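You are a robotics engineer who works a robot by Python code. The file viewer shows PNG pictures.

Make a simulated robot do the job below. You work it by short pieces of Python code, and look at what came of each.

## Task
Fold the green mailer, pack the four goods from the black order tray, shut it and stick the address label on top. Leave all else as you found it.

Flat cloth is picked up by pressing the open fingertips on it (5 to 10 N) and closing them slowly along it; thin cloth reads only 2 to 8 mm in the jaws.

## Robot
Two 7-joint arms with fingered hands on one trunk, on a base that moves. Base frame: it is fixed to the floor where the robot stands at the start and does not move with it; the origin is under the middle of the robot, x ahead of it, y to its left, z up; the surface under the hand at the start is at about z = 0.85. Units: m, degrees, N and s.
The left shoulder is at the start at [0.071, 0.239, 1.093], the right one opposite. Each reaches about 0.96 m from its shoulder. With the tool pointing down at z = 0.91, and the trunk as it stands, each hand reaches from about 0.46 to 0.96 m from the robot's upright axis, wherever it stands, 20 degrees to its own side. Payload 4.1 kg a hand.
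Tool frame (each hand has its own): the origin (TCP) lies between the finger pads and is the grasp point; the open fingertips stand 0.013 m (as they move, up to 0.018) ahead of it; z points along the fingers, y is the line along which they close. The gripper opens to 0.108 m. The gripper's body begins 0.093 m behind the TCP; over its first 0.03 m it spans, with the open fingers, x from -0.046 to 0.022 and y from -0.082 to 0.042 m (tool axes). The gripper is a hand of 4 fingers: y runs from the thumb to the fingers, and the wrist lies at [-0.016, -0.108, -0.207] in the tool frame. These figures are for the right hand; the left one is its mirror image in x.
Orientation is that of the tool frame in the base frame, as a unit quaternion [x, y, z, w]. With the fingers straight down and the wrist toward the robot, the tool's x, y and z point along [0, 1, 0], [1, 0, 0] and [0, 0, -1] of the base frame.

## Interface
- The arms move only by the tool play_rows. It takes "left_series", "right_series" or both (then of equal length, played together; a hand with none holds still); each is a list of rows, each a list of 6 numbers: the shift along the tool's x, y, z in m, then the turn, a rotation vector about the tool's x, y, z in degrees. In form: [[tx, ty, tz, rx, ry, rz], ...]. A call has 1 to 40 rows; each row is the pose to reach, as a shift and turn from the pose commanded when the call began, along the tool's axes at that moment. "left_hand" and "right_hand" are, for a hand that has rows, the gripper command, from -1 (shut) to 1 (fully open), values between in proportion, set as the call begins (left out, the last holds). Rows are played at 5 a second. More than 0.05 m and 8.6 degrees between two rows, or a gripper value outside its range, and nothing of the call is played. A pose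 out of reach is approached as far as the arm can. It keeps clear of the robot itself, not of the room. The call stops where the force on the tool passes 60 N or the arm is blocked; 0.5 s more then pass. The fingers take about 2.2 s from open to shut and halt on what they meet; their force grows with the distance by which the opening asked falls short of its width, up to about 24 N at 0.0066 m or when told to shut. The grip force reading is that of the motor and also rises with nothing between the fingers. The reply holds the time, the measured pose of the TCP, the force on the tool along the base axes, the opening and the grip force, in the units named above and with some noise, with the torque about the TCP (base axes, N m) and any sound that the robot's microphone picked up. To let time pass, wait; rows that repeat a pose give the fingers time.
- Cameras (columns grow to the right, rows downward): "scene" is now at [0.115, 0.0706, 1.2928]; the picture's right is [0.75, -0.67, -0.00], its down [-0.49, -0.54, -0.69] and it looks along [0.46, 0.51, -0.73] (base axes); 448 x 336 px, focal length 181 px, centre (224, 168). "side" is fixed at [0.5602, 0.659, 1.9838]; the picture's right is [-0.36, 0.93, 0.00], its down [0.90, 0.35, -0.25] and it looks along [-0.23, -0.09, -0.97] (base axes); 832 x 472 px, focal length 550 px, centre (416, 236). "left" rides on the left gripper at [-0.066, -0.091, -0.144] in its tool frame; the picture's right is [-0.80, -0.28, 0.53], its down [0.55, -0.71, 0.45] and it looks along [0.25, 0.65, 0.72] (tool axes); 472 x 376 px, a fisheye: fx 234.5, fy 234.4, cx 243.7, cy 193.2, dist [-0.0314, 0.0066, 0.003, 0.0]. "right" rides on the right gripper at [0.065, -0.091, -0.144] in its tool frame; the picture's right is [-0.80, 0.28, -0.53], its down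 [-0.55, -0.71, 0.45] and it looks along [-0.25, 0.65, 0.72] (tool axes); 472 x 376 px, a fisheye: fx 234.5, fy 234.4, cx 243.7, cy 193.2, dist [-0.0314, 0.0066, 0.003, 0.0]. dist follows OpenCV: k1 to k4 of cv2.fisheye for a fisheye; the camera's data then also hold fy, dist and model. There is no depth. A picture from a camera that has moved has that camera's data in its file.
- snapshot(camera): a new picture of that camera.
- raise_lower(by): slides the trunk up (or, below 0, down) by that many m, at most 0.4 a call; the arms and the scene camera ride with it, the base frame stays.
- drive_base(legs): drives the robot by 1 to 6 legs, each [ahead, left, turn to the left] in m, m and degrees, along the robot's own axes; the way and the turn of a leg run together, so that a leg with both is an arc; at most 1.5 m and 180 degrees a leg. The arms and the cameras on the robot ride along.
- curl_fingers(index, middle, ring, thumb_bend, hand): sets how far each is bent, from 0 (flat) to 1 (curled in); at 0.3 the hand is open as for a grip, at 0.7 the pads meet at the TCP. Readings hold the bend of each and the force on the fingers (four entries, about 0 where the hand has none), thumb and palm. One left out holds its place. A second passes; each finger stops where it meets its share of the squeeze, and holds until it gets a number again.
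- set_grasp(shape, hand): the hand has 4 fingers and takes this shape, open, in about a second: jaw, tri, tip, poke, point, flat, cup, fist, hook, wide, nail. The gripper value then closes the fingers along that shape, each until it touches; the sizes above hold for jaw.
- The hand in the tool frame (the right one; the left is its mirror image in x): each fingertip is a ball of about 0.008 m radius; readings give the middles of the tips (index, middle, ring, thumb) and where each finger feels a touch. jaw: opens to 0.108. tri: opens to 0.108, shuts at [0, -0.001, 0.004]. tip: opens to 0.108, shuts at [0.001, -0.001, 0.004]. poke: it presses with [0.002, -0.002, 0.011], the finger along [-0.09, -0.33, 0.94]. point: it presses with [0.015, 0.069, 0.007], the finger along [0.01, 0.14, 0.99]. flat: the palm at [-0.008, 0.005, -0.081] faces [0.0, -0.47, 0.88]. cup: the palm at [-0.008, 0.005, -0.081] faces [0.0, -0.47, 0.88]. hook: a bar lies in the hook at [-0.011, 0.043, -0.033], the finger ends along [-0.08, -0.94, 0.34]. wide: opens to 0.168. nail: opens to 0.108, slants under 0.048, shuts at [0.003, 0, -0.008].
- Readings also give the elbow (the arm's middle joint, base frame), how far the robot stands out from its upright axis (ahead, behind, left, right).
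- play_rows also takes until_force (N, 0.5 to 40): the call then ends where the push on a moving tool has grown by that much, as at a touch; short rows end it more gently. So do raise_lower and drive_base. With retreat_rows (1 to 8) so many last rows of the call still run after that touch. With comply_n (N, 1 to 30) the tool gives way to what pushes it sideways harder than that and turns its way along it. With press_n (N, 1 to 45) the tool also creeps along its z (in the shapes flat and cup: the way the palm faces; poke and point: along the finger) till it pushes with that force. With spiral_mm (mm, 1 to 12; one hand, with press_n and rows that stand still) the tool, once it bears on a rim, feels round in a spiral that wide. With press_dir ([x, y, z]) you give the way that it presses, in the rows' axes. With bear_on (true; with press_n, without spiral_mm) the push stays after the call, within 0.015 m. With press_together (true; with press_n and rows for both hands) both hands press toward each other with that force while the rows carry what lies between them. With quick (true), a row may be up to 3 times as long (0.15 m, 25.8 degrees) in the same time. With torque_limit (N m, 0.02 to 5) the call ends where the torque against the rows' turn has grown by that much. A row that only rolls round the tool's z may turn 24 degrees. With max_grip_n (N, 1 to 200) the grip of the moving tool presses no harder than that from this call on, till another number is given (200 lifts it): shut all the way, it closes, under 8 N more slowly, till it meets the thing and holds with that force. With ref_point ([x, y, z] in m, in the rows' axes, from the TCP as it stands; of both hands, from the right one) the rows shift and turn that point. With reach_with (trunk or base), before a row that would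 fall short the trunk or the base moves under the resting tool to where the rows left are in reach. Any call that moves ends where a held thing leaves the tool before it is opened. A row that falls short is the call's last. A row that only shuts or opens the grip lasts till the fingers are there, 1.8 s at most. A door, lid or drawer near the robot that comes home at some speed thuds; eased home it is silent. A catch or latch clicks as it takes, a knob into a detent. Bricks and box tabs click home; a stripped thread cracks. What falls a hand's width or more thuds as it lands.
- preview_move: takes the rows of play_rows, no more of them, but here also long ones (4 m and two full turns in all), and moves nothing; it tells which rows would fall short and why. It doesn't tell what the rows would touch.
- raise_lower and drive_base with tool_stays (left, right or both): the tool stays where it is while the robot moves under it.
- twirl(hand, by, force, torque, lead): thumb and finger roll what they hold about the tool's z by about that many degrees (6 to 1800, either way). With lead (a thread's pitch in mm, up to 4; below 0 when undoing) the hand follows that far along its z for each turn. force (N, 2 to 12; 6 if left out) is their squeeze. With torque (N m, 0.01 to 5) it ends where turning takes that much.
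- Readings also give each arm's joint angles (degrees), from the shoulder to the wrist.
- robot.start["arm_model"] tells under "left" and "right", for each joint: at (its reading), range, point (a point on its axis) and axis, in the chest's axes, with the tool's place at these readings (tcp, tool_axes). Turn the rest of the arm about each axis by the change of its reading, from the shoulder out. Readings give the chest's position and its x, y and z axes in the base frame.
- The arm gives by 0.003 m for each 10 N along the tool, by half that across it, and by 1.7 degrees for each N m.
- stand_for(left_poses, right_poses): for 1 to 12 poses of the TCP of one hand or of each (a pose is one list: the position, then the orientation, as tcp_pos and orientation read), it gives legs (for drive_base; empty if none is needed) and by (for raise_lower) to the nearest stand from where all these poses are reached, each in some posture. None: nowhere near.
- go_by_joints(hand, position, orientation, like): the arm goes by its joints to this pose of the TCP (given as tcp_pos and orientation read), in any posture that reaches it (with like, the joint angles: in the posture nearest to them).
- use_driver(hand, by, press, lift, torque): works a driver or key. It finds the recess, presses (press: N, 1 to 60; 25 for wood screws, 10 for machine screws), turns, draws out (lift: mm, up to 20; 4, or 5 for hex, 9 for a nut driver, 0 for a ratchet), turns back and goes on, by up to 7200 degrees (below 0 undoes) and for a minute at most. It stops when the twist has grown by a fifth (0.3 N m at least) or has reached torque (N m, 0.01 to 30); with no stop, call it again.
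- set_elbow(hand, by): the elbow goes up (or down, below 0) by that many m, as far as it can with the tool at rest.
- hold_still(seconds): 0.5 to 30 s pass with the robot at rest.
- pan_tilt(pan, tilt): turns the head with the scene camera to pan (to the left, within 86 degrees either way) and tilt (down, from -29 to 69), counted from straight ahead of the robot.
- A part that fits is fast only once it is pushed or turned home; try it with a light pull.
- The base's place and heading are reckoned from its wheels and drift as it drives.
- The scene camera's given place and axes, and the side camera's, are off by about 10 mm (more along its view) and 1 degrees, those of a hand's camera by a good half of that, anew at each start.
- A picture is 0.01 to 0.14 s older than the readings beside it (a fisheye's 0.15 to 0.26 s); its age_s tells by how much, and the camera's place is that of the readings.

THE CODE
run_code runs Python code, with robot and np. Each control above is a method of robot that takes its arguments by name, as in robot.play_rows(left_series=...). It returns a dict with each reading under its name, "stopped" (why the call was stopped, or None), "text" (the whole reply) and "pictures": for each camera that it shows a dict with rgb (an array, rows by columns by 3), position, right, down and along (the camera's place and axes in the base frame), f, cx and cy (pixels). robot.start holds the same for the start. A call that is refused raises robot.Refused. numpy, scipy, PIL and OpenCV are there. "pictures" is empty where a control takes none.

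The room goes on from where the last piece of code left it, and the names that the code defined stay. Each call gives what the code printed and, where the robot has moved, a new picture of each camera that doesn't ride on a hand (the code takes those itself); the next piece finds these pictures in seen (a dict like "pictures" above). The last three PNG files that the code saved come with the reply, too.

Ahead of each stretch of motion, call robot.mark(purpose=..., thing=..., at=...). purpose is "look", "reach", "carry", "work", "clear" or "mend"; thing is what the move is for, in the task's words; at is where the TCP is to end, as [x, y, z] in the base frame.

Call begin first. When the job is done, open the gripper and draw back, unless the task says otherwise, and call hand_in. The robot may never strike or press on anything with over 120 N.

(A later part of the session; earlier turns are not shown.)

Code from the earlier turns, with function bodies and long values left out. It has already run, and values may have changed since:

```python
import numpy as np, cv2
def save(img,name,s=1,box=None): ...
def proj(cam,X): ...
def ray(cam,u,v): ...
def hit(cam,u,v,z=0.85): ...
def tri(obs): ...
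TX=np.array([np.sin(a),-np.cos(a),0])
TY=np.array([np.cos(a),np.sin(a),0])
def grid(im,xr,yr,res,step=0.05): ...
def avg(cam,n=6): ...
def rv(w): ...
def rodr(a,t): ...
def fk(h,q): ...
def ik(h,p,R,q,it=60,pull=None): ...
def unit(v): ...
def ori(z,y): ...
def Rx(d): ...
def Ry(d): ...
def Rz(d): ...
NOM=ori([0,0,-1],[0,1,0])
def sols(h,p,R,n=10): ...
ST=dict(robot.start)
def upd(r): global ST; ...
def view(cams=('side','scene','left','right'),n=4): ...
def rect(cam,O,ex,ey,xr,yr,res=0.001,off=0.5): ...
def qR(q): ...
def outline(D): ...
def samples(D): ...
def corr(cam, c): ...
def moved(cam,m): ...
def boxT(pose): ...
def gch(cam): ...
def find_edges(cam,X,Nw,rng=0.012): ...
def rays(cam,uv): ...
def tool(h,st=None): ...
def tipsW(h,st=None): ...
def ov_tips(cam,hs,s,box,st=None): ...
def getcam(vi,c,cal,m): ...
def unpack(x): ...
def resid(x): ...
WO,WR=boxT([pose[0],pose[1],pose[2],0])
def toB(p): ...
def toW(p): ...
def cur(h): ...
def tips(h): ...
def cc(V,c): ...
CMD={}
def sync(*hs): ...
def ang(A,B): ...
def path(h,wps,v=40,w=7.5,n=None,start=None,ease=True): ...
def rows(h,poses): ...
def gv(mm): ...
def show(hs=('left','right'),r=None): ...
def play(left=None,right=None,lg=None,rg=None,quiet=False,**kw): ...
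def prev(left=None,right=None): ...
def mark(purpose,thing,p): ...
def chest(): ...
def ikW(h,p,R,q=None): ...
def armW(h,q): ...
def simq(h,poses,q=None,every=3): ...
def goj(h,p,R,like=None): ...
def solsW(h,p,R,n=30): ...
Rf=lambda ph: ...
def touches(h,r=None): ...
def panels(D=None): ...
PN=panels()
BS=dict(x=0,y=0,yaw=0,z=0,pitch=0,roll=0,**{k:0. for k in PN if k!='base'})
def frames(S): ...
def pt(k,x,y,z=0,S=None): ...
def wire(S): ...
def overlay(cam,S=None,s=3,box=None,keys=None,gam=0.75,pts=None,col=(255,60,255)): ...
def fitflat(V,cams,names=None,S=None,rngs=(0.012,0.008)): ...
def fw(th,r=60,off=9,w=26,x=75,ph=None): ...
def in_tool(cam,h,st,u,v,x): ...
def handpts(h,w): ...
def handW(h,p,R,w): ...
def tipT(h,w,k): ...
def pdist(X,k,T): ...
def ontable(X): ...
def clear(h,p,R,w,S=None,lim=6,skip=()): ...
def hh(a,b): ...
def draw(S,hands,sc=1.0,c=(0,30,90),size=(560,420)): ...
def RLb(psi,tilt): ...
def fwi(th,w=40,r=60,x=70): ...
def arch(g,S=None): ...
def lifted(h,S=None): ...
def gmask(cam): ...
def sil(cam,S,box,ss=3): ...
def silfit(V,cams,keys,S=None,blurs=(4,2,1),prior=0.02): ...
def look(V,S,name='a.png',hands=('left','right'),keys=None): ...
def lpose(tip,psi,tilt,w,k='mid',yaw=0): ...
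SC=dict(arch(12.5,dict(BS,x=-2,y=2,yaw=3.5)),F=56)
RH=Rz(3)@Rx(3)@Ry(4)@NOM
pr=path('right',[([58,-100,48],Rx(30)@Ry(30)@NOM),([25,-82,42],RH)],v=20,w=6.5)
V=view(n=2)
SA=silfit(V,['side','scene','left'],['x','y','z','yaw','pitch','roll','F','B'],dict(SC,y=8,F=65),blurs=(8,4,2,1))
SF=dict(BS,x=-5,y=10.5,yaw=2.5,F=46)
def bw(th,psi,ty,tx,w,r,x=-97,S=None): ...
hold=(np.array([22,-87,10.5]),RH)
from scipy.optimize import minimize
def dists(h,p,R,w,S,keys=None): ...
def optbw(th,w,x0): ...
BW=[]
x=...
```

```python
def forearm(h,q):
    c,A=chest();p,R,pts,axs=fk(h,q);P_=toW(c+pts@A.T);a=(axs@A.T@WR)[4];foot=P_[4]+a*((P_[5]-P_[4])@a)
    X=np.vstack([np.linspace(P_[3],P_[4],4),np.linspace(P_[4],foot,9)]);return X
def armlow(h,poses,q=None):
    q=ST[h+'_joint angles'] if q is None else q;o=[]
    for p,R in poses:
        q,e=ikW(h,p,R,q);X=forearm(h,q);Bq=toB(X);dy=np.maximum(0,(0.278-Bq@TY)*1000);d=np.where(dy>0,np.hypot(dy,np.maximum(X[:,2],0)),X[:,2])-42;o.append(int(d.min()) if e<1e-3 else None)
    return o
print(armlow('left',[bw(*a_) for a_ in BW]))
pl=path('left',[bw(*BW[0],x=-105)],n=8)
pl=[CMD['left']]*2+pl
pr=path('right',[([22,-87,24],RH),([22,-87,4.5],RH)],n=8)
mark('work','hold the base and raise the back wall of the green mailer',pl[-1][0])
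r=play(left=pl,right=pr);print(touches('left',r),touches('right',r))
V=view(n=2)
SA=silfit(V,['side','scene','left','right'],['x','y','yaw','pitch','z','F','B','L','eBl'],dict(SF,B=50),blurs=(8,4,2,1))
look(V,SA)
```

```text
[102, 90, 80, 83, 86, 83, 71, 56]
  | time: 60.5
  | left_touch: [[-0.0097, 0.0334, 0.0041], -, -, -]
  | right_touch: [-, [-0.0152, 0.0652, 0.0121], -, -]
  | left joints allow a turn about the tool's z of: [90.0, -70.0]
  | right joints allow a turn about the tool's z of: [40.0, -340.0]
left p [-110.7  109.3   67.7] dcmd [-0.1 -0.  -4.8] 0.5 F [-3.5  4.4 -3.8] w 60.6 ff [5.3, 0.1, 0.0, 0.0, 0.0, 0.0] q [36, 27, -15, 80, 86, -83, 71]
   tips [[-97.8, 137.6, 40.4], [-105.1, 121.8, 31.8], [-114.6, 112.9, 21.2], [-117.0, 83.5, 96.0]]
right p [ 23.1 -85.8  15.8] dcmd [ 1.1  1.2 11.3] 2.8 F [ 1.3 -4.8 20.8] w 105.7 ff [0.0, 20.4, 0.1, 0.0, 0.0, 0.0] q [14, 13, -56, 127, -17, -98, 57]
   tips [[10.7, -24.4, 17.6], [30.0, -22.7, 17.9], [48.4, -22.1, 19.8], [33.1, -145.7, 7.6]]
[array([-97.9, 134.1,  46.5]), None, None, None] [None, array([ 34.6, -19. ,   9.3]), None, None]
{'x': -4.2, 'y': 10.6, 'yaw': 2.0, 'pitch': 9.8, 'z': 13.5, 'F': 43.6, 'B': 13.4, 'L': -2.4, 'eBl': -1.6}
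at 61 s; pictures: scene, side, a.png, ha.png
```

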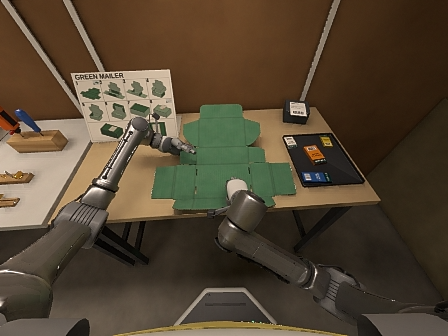

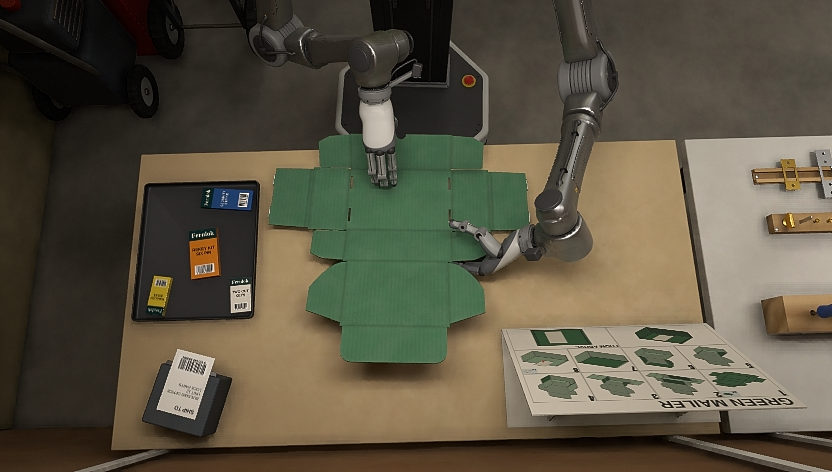

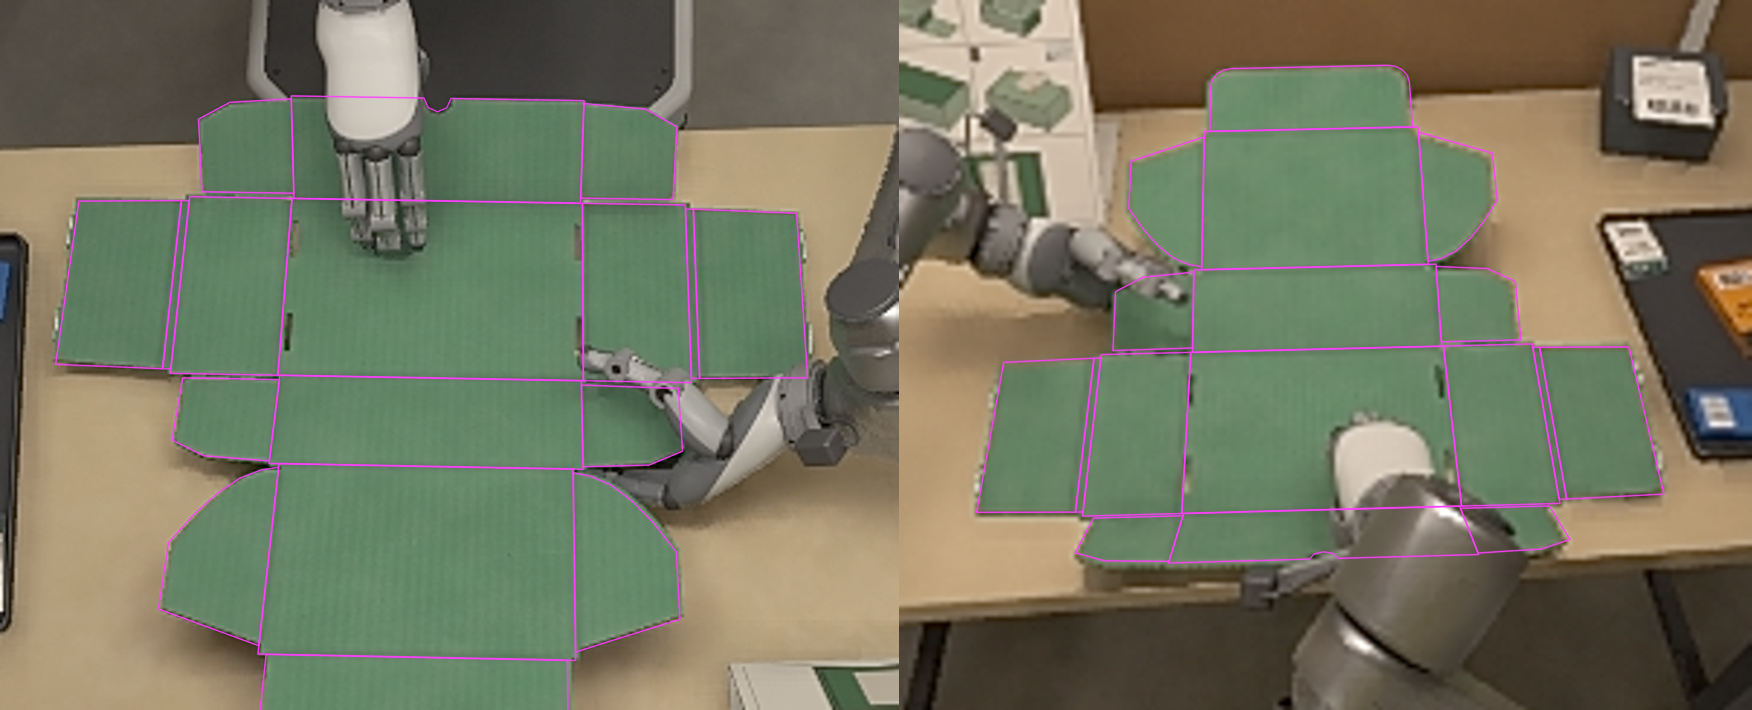

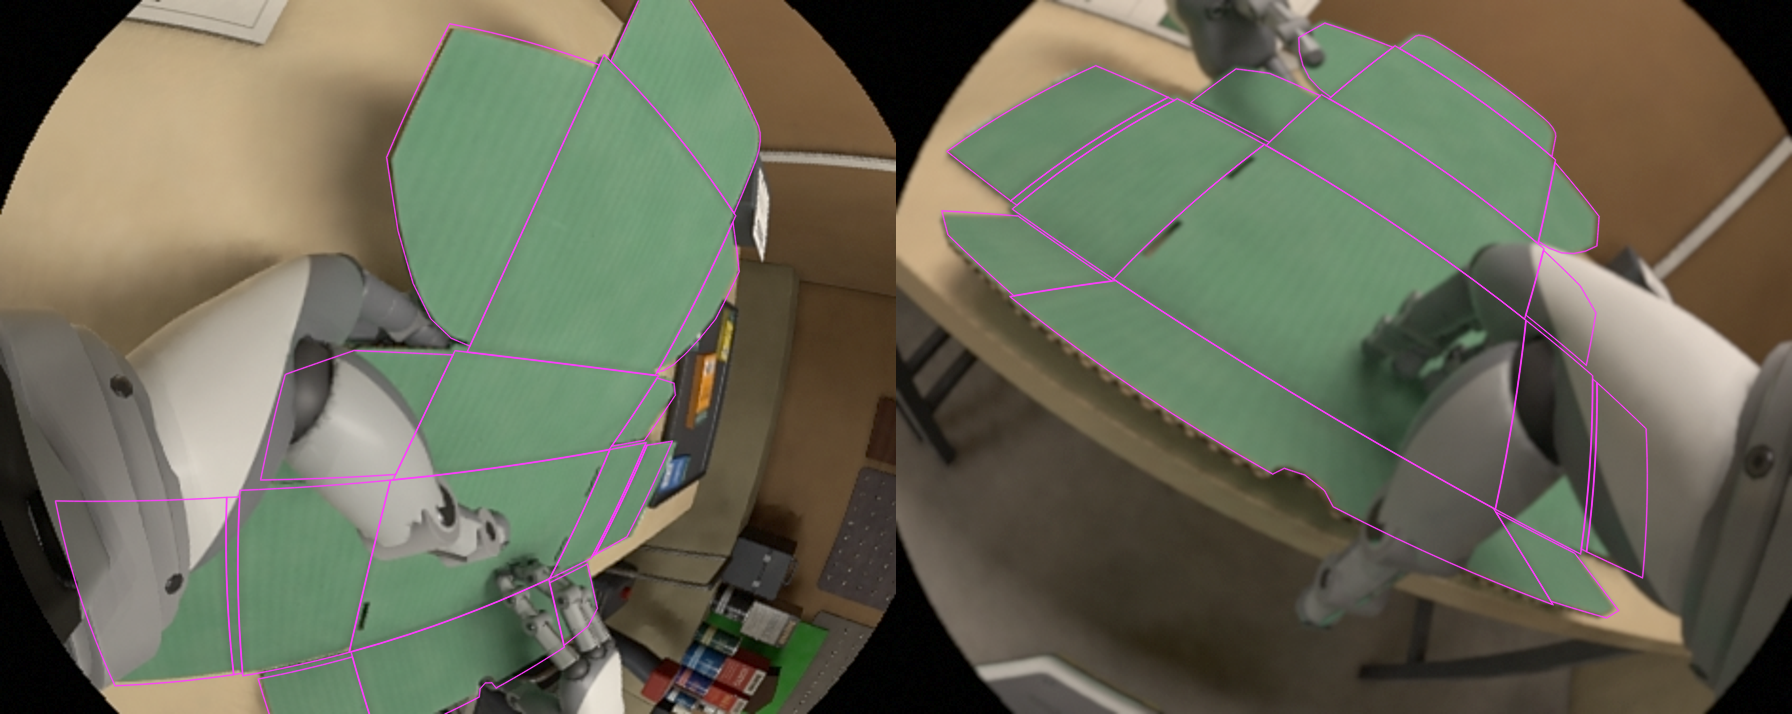

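```python
mark('work','hold the base of the green mailer down',[23,-86,8])
r=play(right=[CMD['right']]*5,press_n=28,bear_on=True);show(('left',));print(touches('left',r),touches('right',r))
V=view(n=2)
SA=silfit(V,['side','scene','left','right'],['x','y','yaw','pitch','z','F','B','L','eBl'],dict(SF,B=40,pitch=3,z=3),blurs=(8,4,2,1))
```

```text
| time: 62.0
  | left_touch: [[-0.0098, 0.0322, 0.0052], -, -, -]
  | right_touch: [-, [-0.0142, 0.0663, 0.012], -, -]
  | right joints allow a turn about the tool's z of: [40.0, -340.0]
right p [ 22.6 -84.9  12.2] dcmd [ 0.3 -1.2  7.8] 0.0 F [-0.2 -5.1 26.1] w 105.7 ff [0.1, 25.8, 0.0, 0.0, 0.0, 0.0] q [13, 13, -56, 127, -18, -96, 57]
   tips [[10.3, -23.5, 15.0], [29.6, -21.9, 15.3], [47.9, -21.3, 17.2], [32.5, -144.7, 3.0]]
left p [-110.5  108.8   67.4] dcmd [ 0.  -0.6 -5.1] 0.6 F [-2.1  2.8 -6.4] w 59.8 ff [6.2, 0.1, 0.2, 0.0, 0.1, 0.0] q [36, 27, -15, 80, 86, -83, 71]
   tips [[-97.6, 134.8, 42.6], [-105.0, 121.2, 31.4], [-114.5, 112.2, 20.9], [-116.8, 83.0, 95.8]]
[array([-97. , 132.4,  47.1]), None, None, None] [None, array([ 33.1, -17. ,   7. ]), None, None]
{'x': -4.0, 'y': 10.8, 'yaw': 2.2, 'pitch': 7.1, 'z': 10.9, 'F': 42.5, 'B': 23.6, 'L': -4.6, 'eBl': -2.9}
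at 62 s; pictures: scene, side
```

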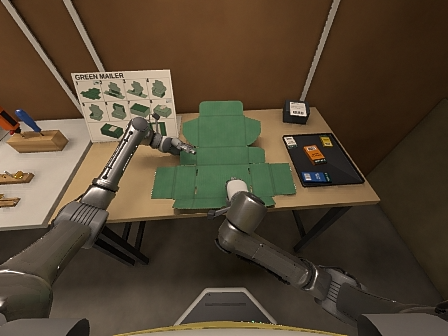

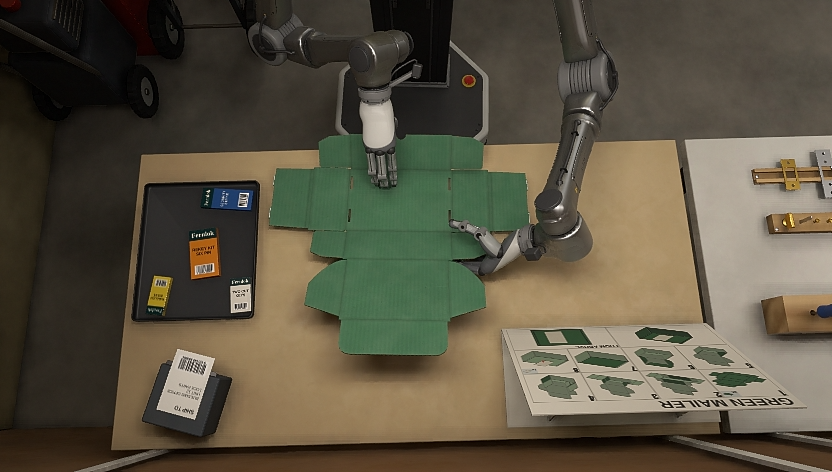

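```python
SF.update(x=-4,y=11,yaw=2.2)
up=np.array([0,0,4.])
def bwi(i,dr=0):
    a_=list(BW[i]);a_[5]+=dr;p,R=bw(*a_,x=-104);return p+up,R
pl=path('left',[bwi(1,4),bwi(2,6),bwi(3,5),bwi(4,3)],v=8,w=5)
print(len(pl));mark('work','raise the back wall of the green mailer',pl[-1][0])
r=play(left=pl);show(('right',));print(touches('left',r),touches('right',r))
V=view(n=2)
SA=silfit(V,['side','scene','left','right'],['x','y','yaw','pitch','z','F','B','L','eBl'],dict(SF,B=105),blurs=(8,4,2,1))
look(V,SA)
```

```text
12
  | time: 64.8
  | left_touch: [-, [0.0109, 0.0318, 0.0064], [0.029, 0.035, 0.0016], -]
  | right_touch: [-, [-0.014, 0.0638, 0.0119], -, -]
  | left joints allow a turn about the tool's z of: [140.0, -180.0]
left p [-106.6   36.8   79.6] dcmd [-0.5  0.4 -3. ] 0.5 F [-0.7  4.1 -1.1] w 59.4 ff [0.1, 0.7, 2.9, 0.0, 0.0, 0.0] q [15, 26, -10, 111, 74, -62, 42]
   tips [[-93.1, 72.5, 81.8], [-99.4, 72.9, 65.0], [-109.4, 75.4, 49.3], [-113.5, -1.4, 79.9]]
right p [ 23.1 -84.4   5.6] dcmd [ 0.8 -0.8  1.2] 0.2 F [ 1.1 -6.9 25. ] w 105.0 ff [0.1, 26.0, 0.0, 0.1, 0.0, 0.1] q [13, 14, -56, 126, -18, -95, 57]
   tips [[10.7, -23.1, 8.4], [30.0, -21.4, 8.8], [48.3, -20.8, 10.7], [33.2, -144.2, -3.6]]
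[None, array([-99.5,  66.2,  63.6]), array([-110.3,   69.7,   48.3]), None] [None, array([ 33.4, -19. ,   0.3]), None, None]
{'x': -6.0, 'y': 10.4, 'yaw': 3.3, 'pitch': -4.3, 'z': 0.6, 'F': 37.8, 'B': 108.7, 'L': -0.8, 'eBl': 0.0}
at 65 s; pictures: scene, side, a.png, ha.png
```

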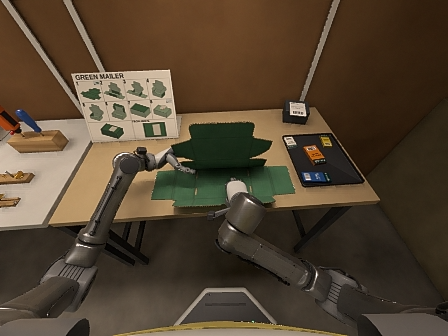

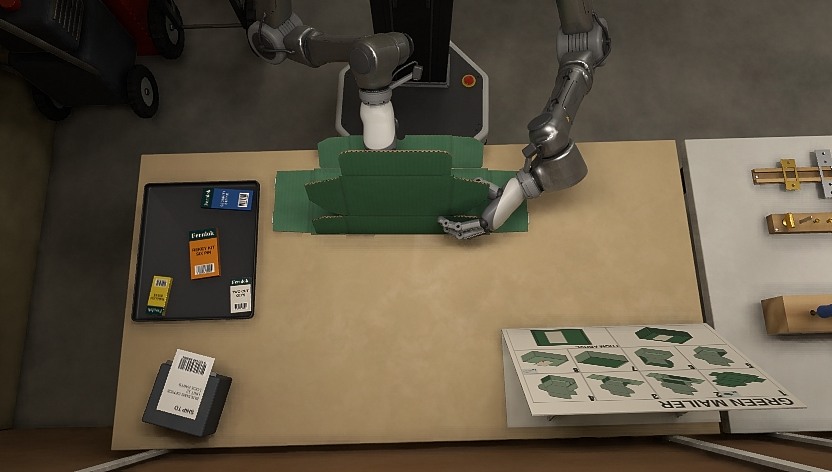

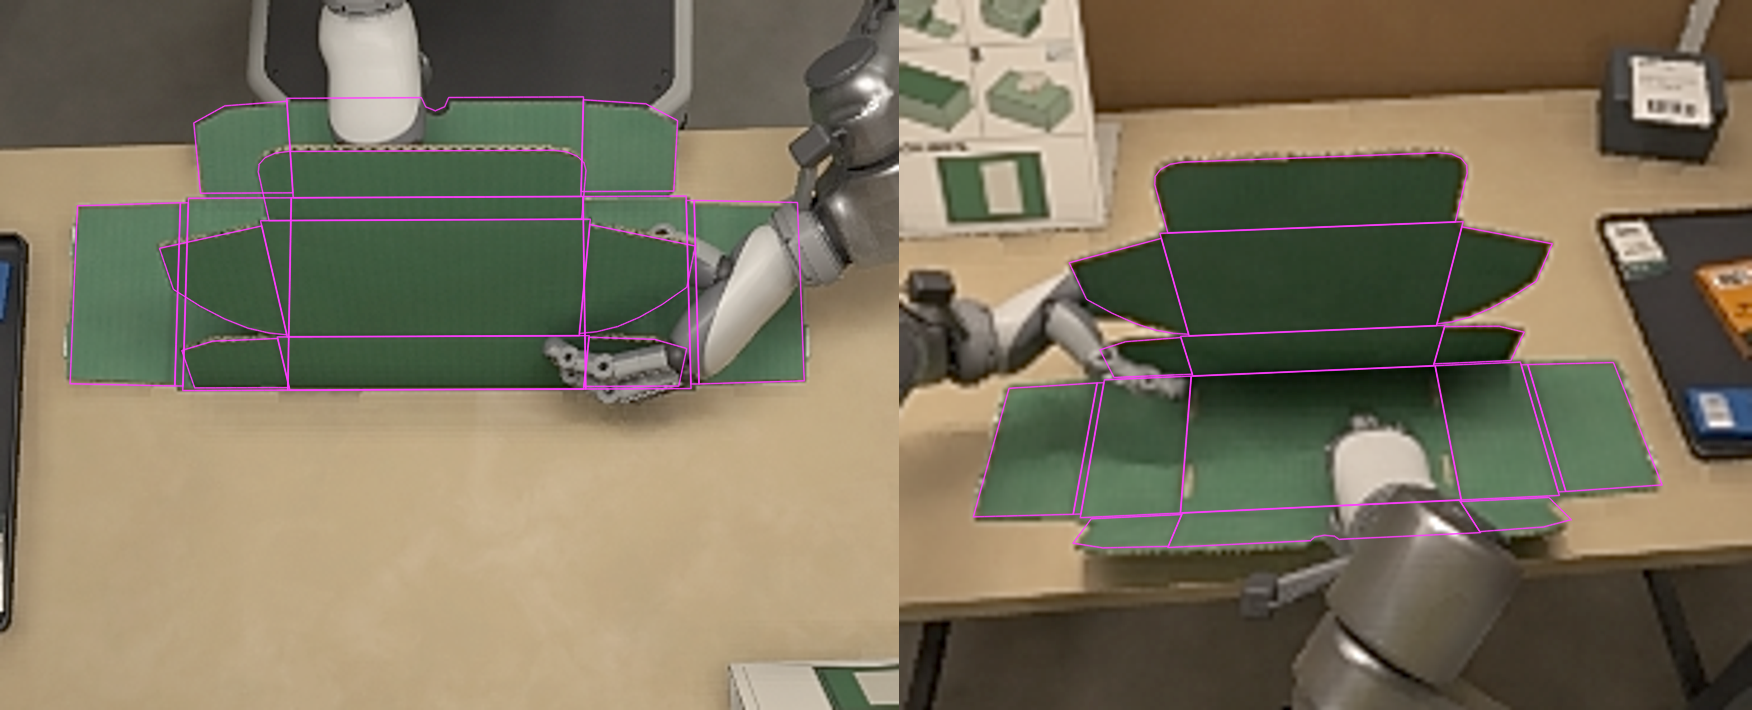

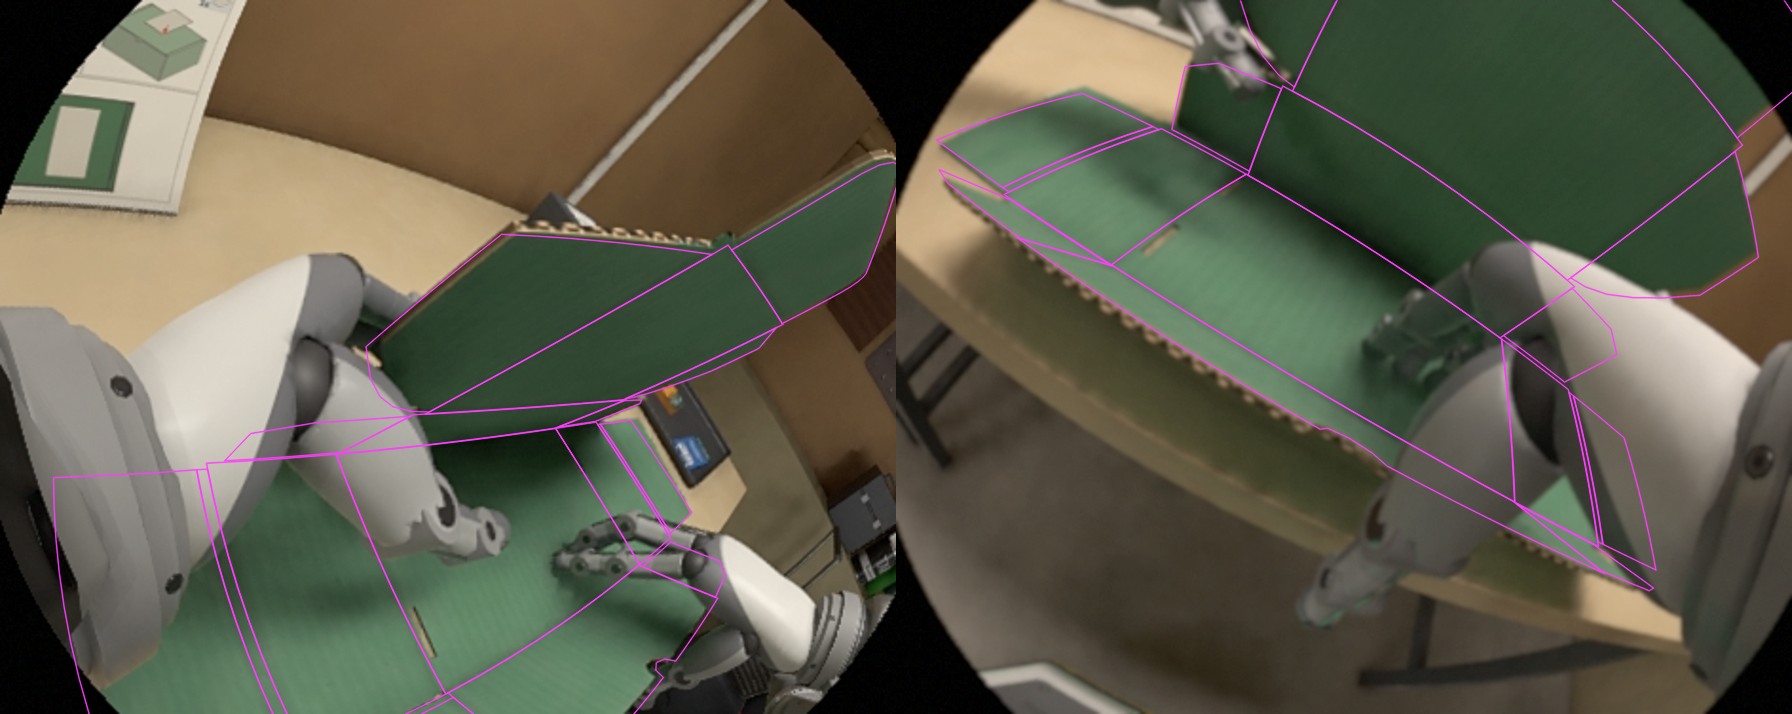

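```python
SF=silfit(V,['side','scene','left','right'],['x','y','yaw','F','B'],dict(SF,B=105,z=0,pitch=0),blurs=(2,1))
def bwt(th,dr=3,x=-102):
    A=np.array(BW);a_=[np.interp(th,A[:,0],A[:,i]) for i in range(6)];a_[0]=th;a_[5]+=dr;p,R=bw(*a_,x=x);return p+[0,0,3],R
pl=path('left',[bwt(120),bwt(133)],v=8,w=5)
print(clear('right',*cur('right'),106,dict(SF,B=133),10,skip=['base']))
mark('work','crease the back wall of the green mailer',pl[-1][0])
r=play(left=pl);print(touches('left',r))
pr=path('right',[([30,-82,24],None),([120,-78,28],None),([225,-74,34],Rz(3)@Rx(8)@Ry(12)@NOM)],v=32)
pl=[CMD['left']]*6+path('left',[bwt(142),bwt(152)],v=6,w=4)
for i in range(len(pr)): print(i,pr[i][0].round(),clear('right',*pr[i],106,dict(SF,B=133 if i<7 else 145),6))
print(len(pl),len(pr))
```

```text
{'x': -6.1, 'y': 10.4, 'yaw': 3.3, 'F': 45.1, 'B': 104.6}
['F:thb0 4', 'table:midT 0']
  | time: 66.4
  | left_touch: [-, -, [0.0303, 0.0324, 0.002], -]
  | right_touch: [-, [-0.0139, 0.0641, 0.0125], -, -]
  | left joints allow a turn about the tool's z of: [180.0, -150.0]
left p [-106.9    4.1   65.6] dcmd [ 0.3 -0.6 -2. ] 0.5 F [0.6 4.  0.4] w 59.6 ff [0.0, 0.0, 2.7, 0.1, 0.0, 0.0] q [5, 22, -8, 114, 80, -52, 20]
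   tips [[-95.0, 37.9, 79.1], [-101.0, 42.6, 61.9], [-110.0, 46.9, 47.4], [-112.3, -32.6, 54.4]]
[None, None, array([-109.7,   42.3,   43. ]), None]
0 [ 26. -83.  19.] []
1 [ 52. -80.  26.] []
2 [ 81. -79.  27.] []
3 [110. -78.  28.] []
4 [138. -77.  29.] []
5 [167. -76.  30.] []
6 [195. -75.  32.] []
7 [216. -74.  33.] []
8 [225. -74.  34.] []
13 9
at 66 s; pictures: scene, side
```

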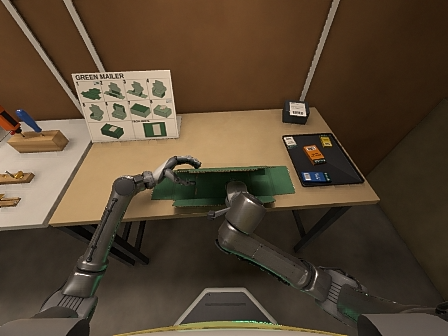

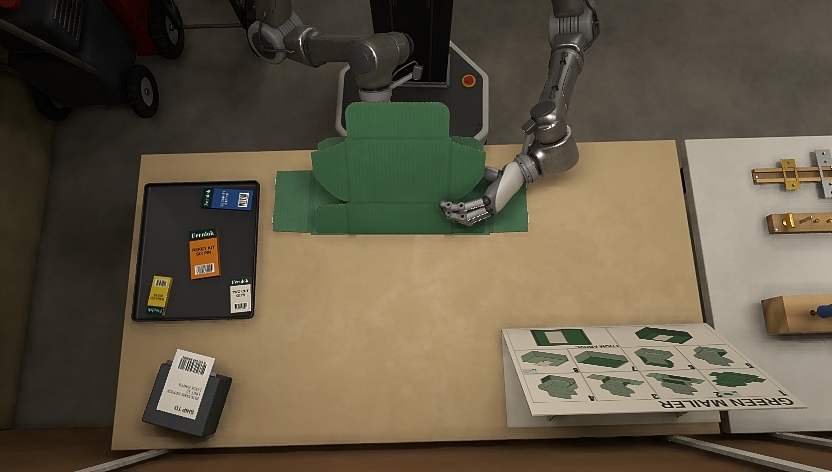

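```python
def bwr(th,r,x=-102):
    A=np.array(BW);a_=[np.interp(th,A[:,0],A[:,i]) for i in range(6)];a_[0]=th;a_[5]=r;p,R=bw(*a_,x=x);return p+[0,0,2.5],R
pl=[CMD['left']]*5+path('left',[bwr(142,54),bwr(152,53)],v=7,w=4)
mark('work','crease the back wall of the green mailer',pl[-1][0])
r=play(left=pl,right=pr);print(touches('left',r))
V=view(n=2)
SA=silfit(V,['side','scene','left','right'],['x','y','yaw','F','B','L'],dict(SF,B=150),blurs=(4,2,1))
look(V,SA)
```

```text
| time: 69.8
  | left_touch: [[-0.0147, 0.034, 0.005], -, -, -]
  | left joints allow a turn about the tool's z of: [170.0, -210.0]
  | right joints allow a turn about the tool's z of: [50.0, -260.0]
left p [-109.7  -10.5   39.3] dcmd [ 1.1 -0.  -4.1] 0.9 F [ 0.5  0.3 -0.2] w 59.2 ff [0.4, 0.1, 0.0, 0.0, 0.2, 0.0] q [4, 21, -5, 108, 95, -54, -7]
   tips [[-94.8, 18.1, 59.8], [-100.2, 27.1, 44.2], [-108.3, 35.9, 31.3], [-118.3, -43.2, 20.2]]
right p [224.  -70.2  23.1] dcmd [ -1.    3.8 -10.9] 3.2 F [ 0.3 -0.5  1. ] w 105.4 ff [0.0, 0.0, 0.0, 0.0, 0.1, 0.0] q [-2, 37, -26, 139, 14, -77, 48]
   tips [[210.3, -9.2, 25.3], [229.4, -7.0, 22.8], [247.8, -5.9, 22.0], [235.3, -130.6, 14.2]]
[array([-93. ,  12.6,  63.5]), None, None, None]
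{'x': 3.9, 'y': -8.5, 'yaw': 7.3, 'F': 13.3, 'B': 113.7, 'L': 26.0}
at 70 s; pictures: scene, side, a.png, ha.png
```

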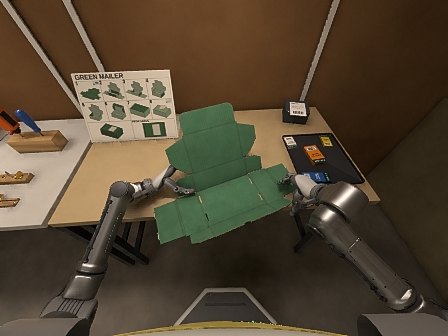

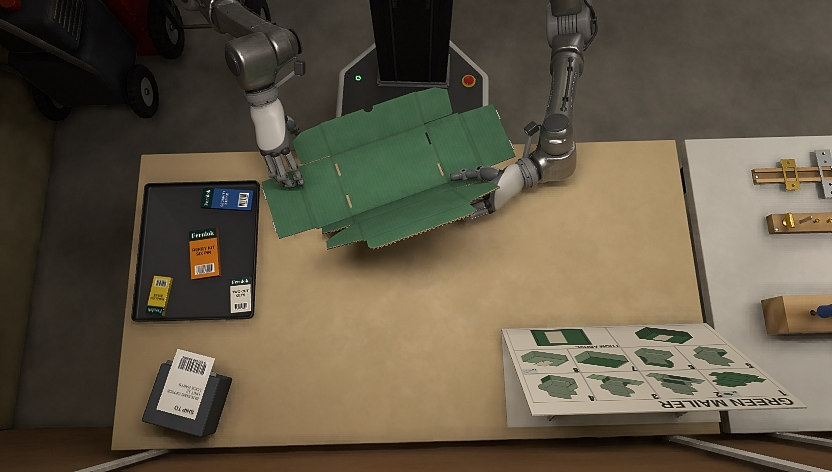

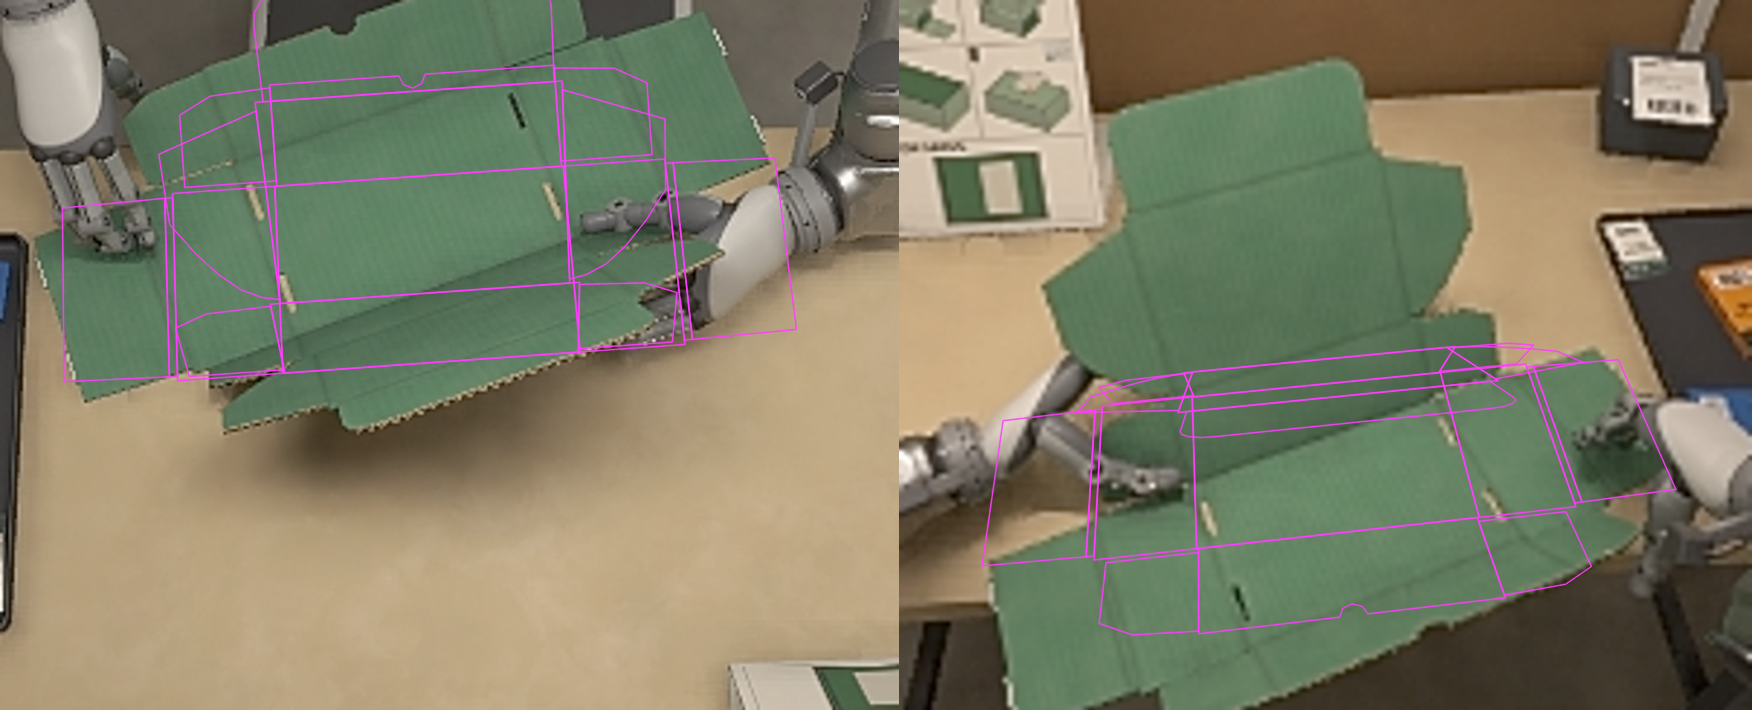

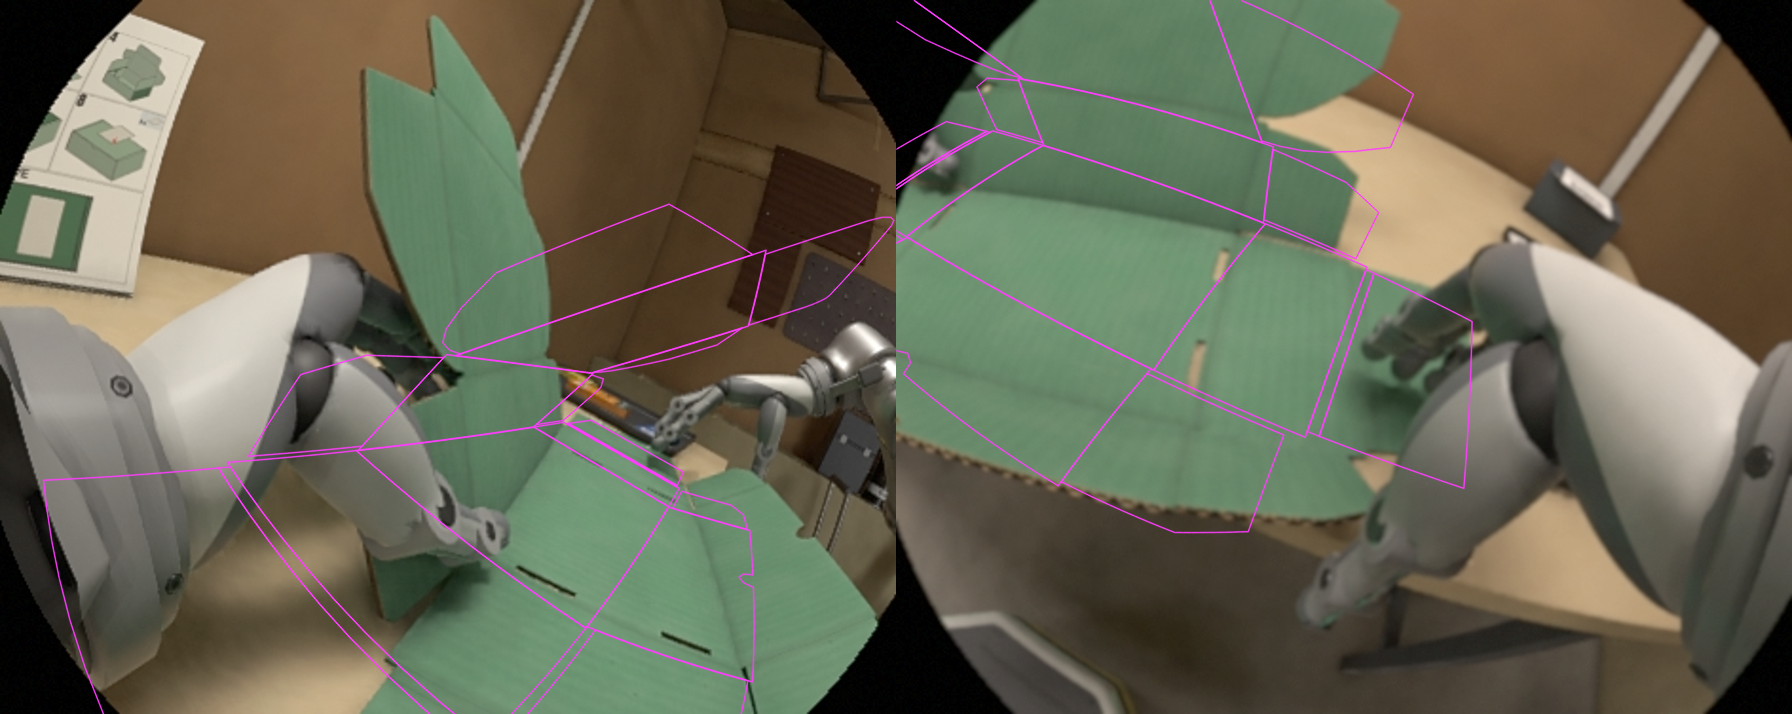

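```python
sync()
SA=silfit(V,['side','scene','left','right'],['x','y','yaw','F','B','L'],dict(SF,x=15,y=-35,yaw=22,B=78,F=45,L=0),blurs=(8,4,2,1))
look(V,SA)
def edgeY(x):
    # table edge in work frame
    a_=toW(-.9*TX+0.2765*TY+[0,0,.85]);b_=toW(.2*TX+0.2765*TY+[0,0,.85]);return a_[1]+(x-a_[0])*(b_[1]-a_[1])/(b_[0]-a_[0])
cam=cc(V,'side');print([toW(hit(cam,u,v,0.8485)).round(1) for u,v in((150,154.5),(250,151.7),(600,142.3),(670,140.4))],[round(edgeY(x),1) for x in(500,300,-400,-600)])
print(clear('left',*cur('left'),59,SA,10),clear('right',*cur('right'),105,SA,15))
```

```text
{'x': 24.1, 'y': -61.6, 'yaw': 23.3, 'F': 44.7, 'B': 60.3, 'L': -0.1}
[array([560.9, -69.5,  -3.9]), array([337.8, -88. ,  -3.9]), array([-443.4, -151.6,   -3.9]), array([-599.7, -164.4,   -3.9])] [np.float64(-75.3), np.float64(-92.6), np.float64(-153.3), np.float64(-170.7)]
['B:idxT 2', 'L:idxT 3', 'eBl:thb0 -14', 'wl:idx1 9', 'table:wrist0 8'] ['eFr:thb1 9', 'ir:midT 13', 'table:midT 14']
at 70 s; pictures: a.png, ha.png
```

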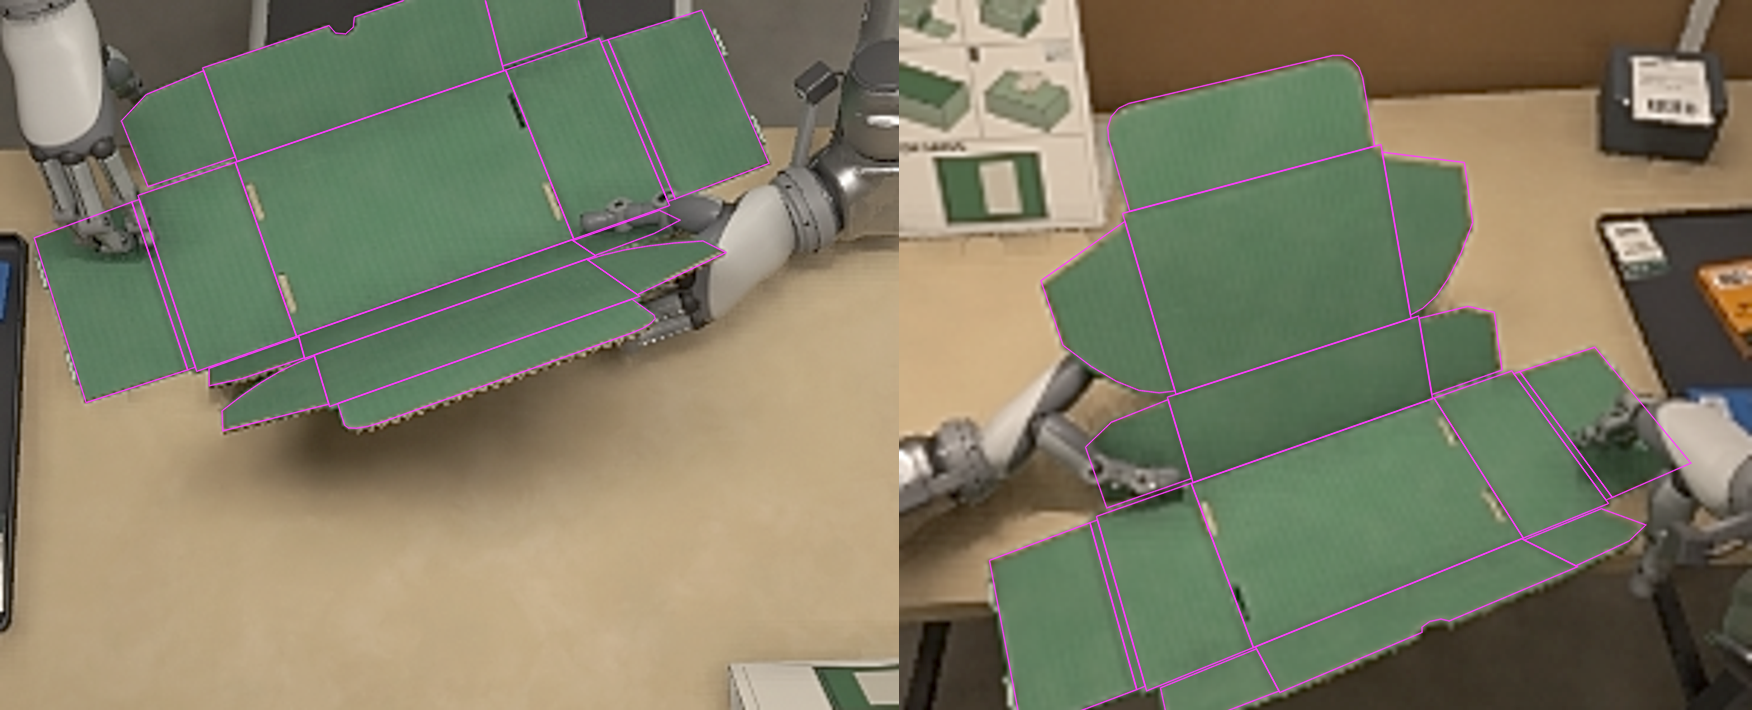

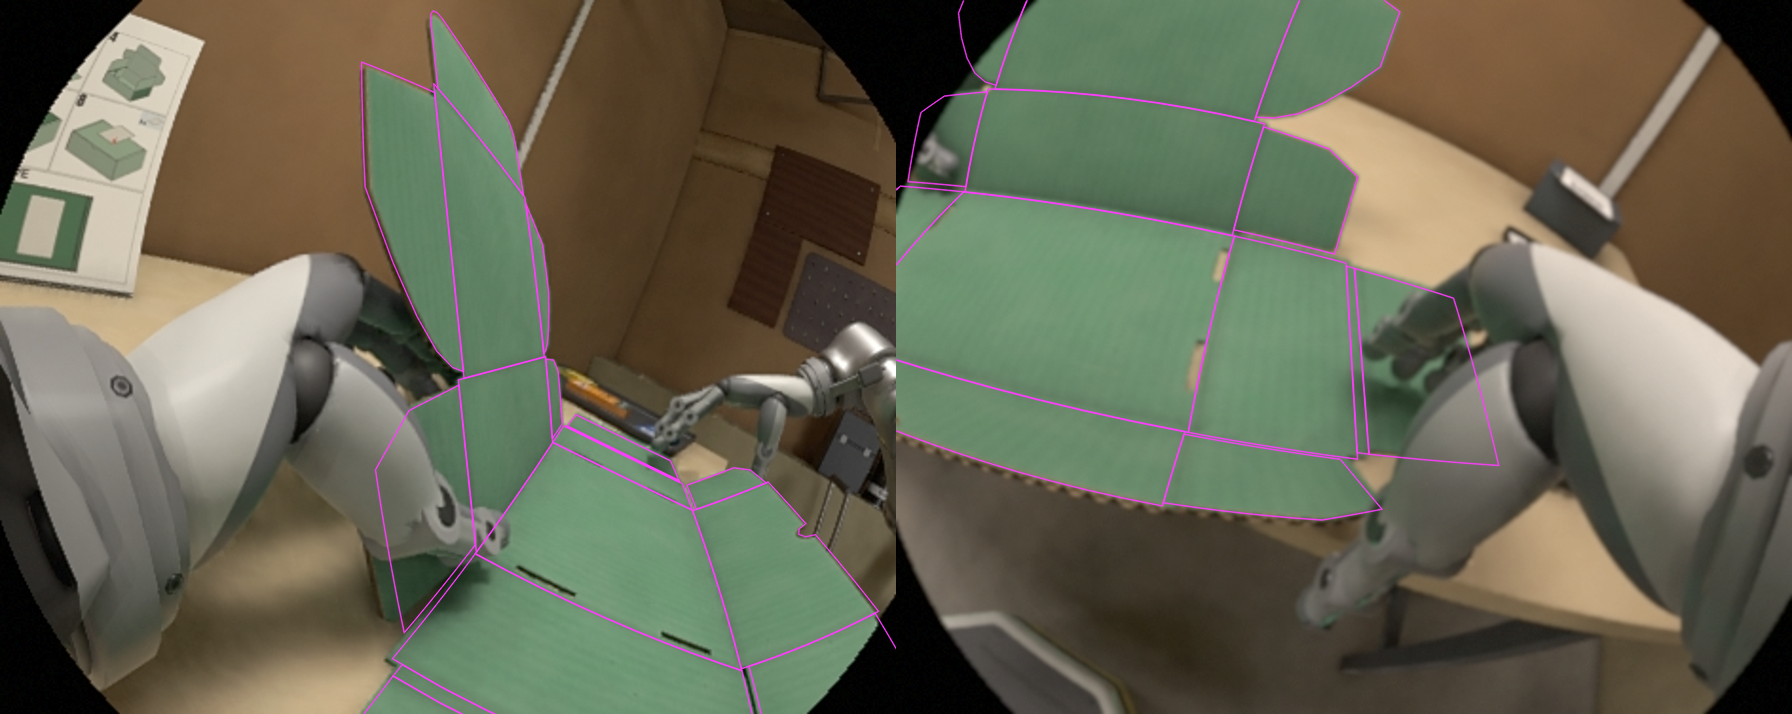

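```python
SF=dict(SA,L=0)
def L2W(p,R,S=None):
    S=S or BS;Y=Rz(S['yaw']);return Y@np.array(p,float)+[S['x'],S['y'],0],Y@R
def W2L(p,S=None):
    S=S or BS;return (np.asarray(p,float)-[S['x'],S['y'],0])@Rz(S['yaw'])
BS=dict(SF)
hold=L2W([228,-8,12],Rx(1)@NOM)
prh=path('right',[(hold[0]+[-4,-35,22],None),(hold[0]+[0,0,12],hold[1])],v=18,w=5)
for p,R in prh: print(p.round(),clear('right',p,R,80,BS,12))
WG=[(60,30,5,5,44,125,-125),(75,15,8,5,44,135,-135),(90,3,12,5,44,135,-138),(110,-10,15,5,44,135,-138),(130,-22,18,8,44,135,-138),(145,-30,20,8,44,135,-138),(156,-35,22,10,44,135,-138)]
for a_ in WG:
    p,R=bw(*a_,S=BS);S=dict(BS,B=a_[0]);print(a_[0],p.round(),clear('left',p,R,a_[4],S,10),'| R',clear('right',*hold,70,S,12,skip=['ir','sr']))
p1=bw(58,18,8,8,56,62,-112,S=BS);p2=bw(58,28,5,8,50,95,-112,S=BS)
pl=path('left',[p1,p2,bw(*WG[0],S=BS)],v=14,w=6)
for p,R in pl: print(p.round(),clear('left',p,R,52,dict(BS,B=58),6))
q=simq('left',pl+[bw(*a_,S=BS) for a_ in WG]);print(armlow('left',pl+[bw(*a_,S=BS) for a_ in WG]))
```

```text
[225. -62.  25.] ['eFr:thb1 -1']
[228. -46.  29.] ['eFr:thb1 -6']
[230. -30.  32.] ['eFr:thbT 2']
[233. -14.  34.] []
[234.  -4.  34.] []
[235.   5.  33.] []
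[236.  12.  31.] []
[236.  18.  28.] []
[237.  21.  25.] []
[237.  21.  24.] ['ir:thbT 11']
60 [-143.   10.  143.] ['L:idxT 9', 'wl:idxT 0'] | R ['table:thbT 1']
75 [-137.  -26.  163.] ['wl:midT -0'] | R ['table:thbT 1']
90 [-121.  -65.  165.] ['wl:rngT 0'] | R ['table:thbT 1']
110 [ -99. -113.  152.] ['wl:rngT 0'] | R ['table:thbT 1']
130 [ -81. -155.  124.] ['wl:rngT -0'] | R ['table:thbT 1']
145 [ -70. -179.   94.] ['wl:rngT 0'] | R ['table:thbT 1']
156 [ -64. -193.   69.] ['eFl:thb1 -1', 'wl:rngT -0'] | R ['table:thbT 1']
[-110.  -12.   40.] ['B:idxT -1', 'L:idxT 1', 'eBl:thb0 -12']
[-110.  -14.   41.] ['B:idxT -0', 'L:idxT 1', 'eBl:thb0 -7']
[-110.  -15.   44.] ['B:idxT 1', 'L:idxT 2', 'eBl:thb0 -3']
[-111.  -16.   47.] ['B:idxT 1', 'L:idxT 1', 'eBl:thb0 2']
[-112.  -17.   52.] ['B:idxT 1', 'L:idxT 1']
[-113.  -17.   58.] ['B:idxT 2', 'L:idxT 1', 'wl:idxT 5']
[-114.  -17.   64.] ['B:idxT 3', 'L:idxT 1', 'wl:idxT 3']
[-116.  -17.   70.] ['B:idxT 6', 'L:idxT 0', 'wl:idxT 1']
[-117.  -18.   77.] ['B:midT 4', 'L:idxT -1', 'eBl:midT 5', 'wl:idxT -1']
[-119.  -16.   86.] ['B:midT 2', 'L:idxT -2', 'eBl:midT 3', 'wl:idxT -2']
[-122.   -9.   97.] ['B:rngT 5', 'L:idxT -1', 'eBl:rngT 5', 'wl:idxT -1']
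[-125.   -1.  108.] ['L:idxT 1', 'wl:idxT 1']
[-130.    4.  120.] ['L:idxT 2', 'wl:idxT 1']
[-136.    8.  131.] ['L:idxT 4', 'wl:idxT -0']
[-141.   10.  140.] ['wl:idxT -1']
[-143.   10.  143.] ['wl:idxT -2']
0 [3, 21, -5, 108, 94, -53, -4] elbow [-365. -430.   37.] 
3 [-1, 20, -7, 115, 82, -46, 20] elbow [-358. -463.   31.] 
6 [-5, 16, -7, 122, 63, -47, 48] elbow [-329. -486.   22.] 
9 [-5, 9, -5, 128, 48, -56, 71] elbow [-286. -491.   13.] 
12 [0, 9, -2, 129, 48, -64, 84] elbow [-289. -456.   14.] 
15 [2, 10, -1, 131, 45, -68, 89] elbow [-294. -439.   17.] 
18 [-8, 29, -21, 142, 22, -42, 92] elbow [-407. -513.   54.] 
21 [-28, 26, -37, 134, -23, -8, 81] elbow [-367. -656.   76.] 
22 [-31, 24, -37, 130, -27, -2, 77] elbow [-353. -674.   80.] 
[56, 58, 63, 69, 76, 84, 93, 103, 113, 122, 125, 128, 131, 136, 139, 141, 141, 171, 190, 194, 208, 220, 227]
at 70 s; pictures: none, as the robot has not moved
```

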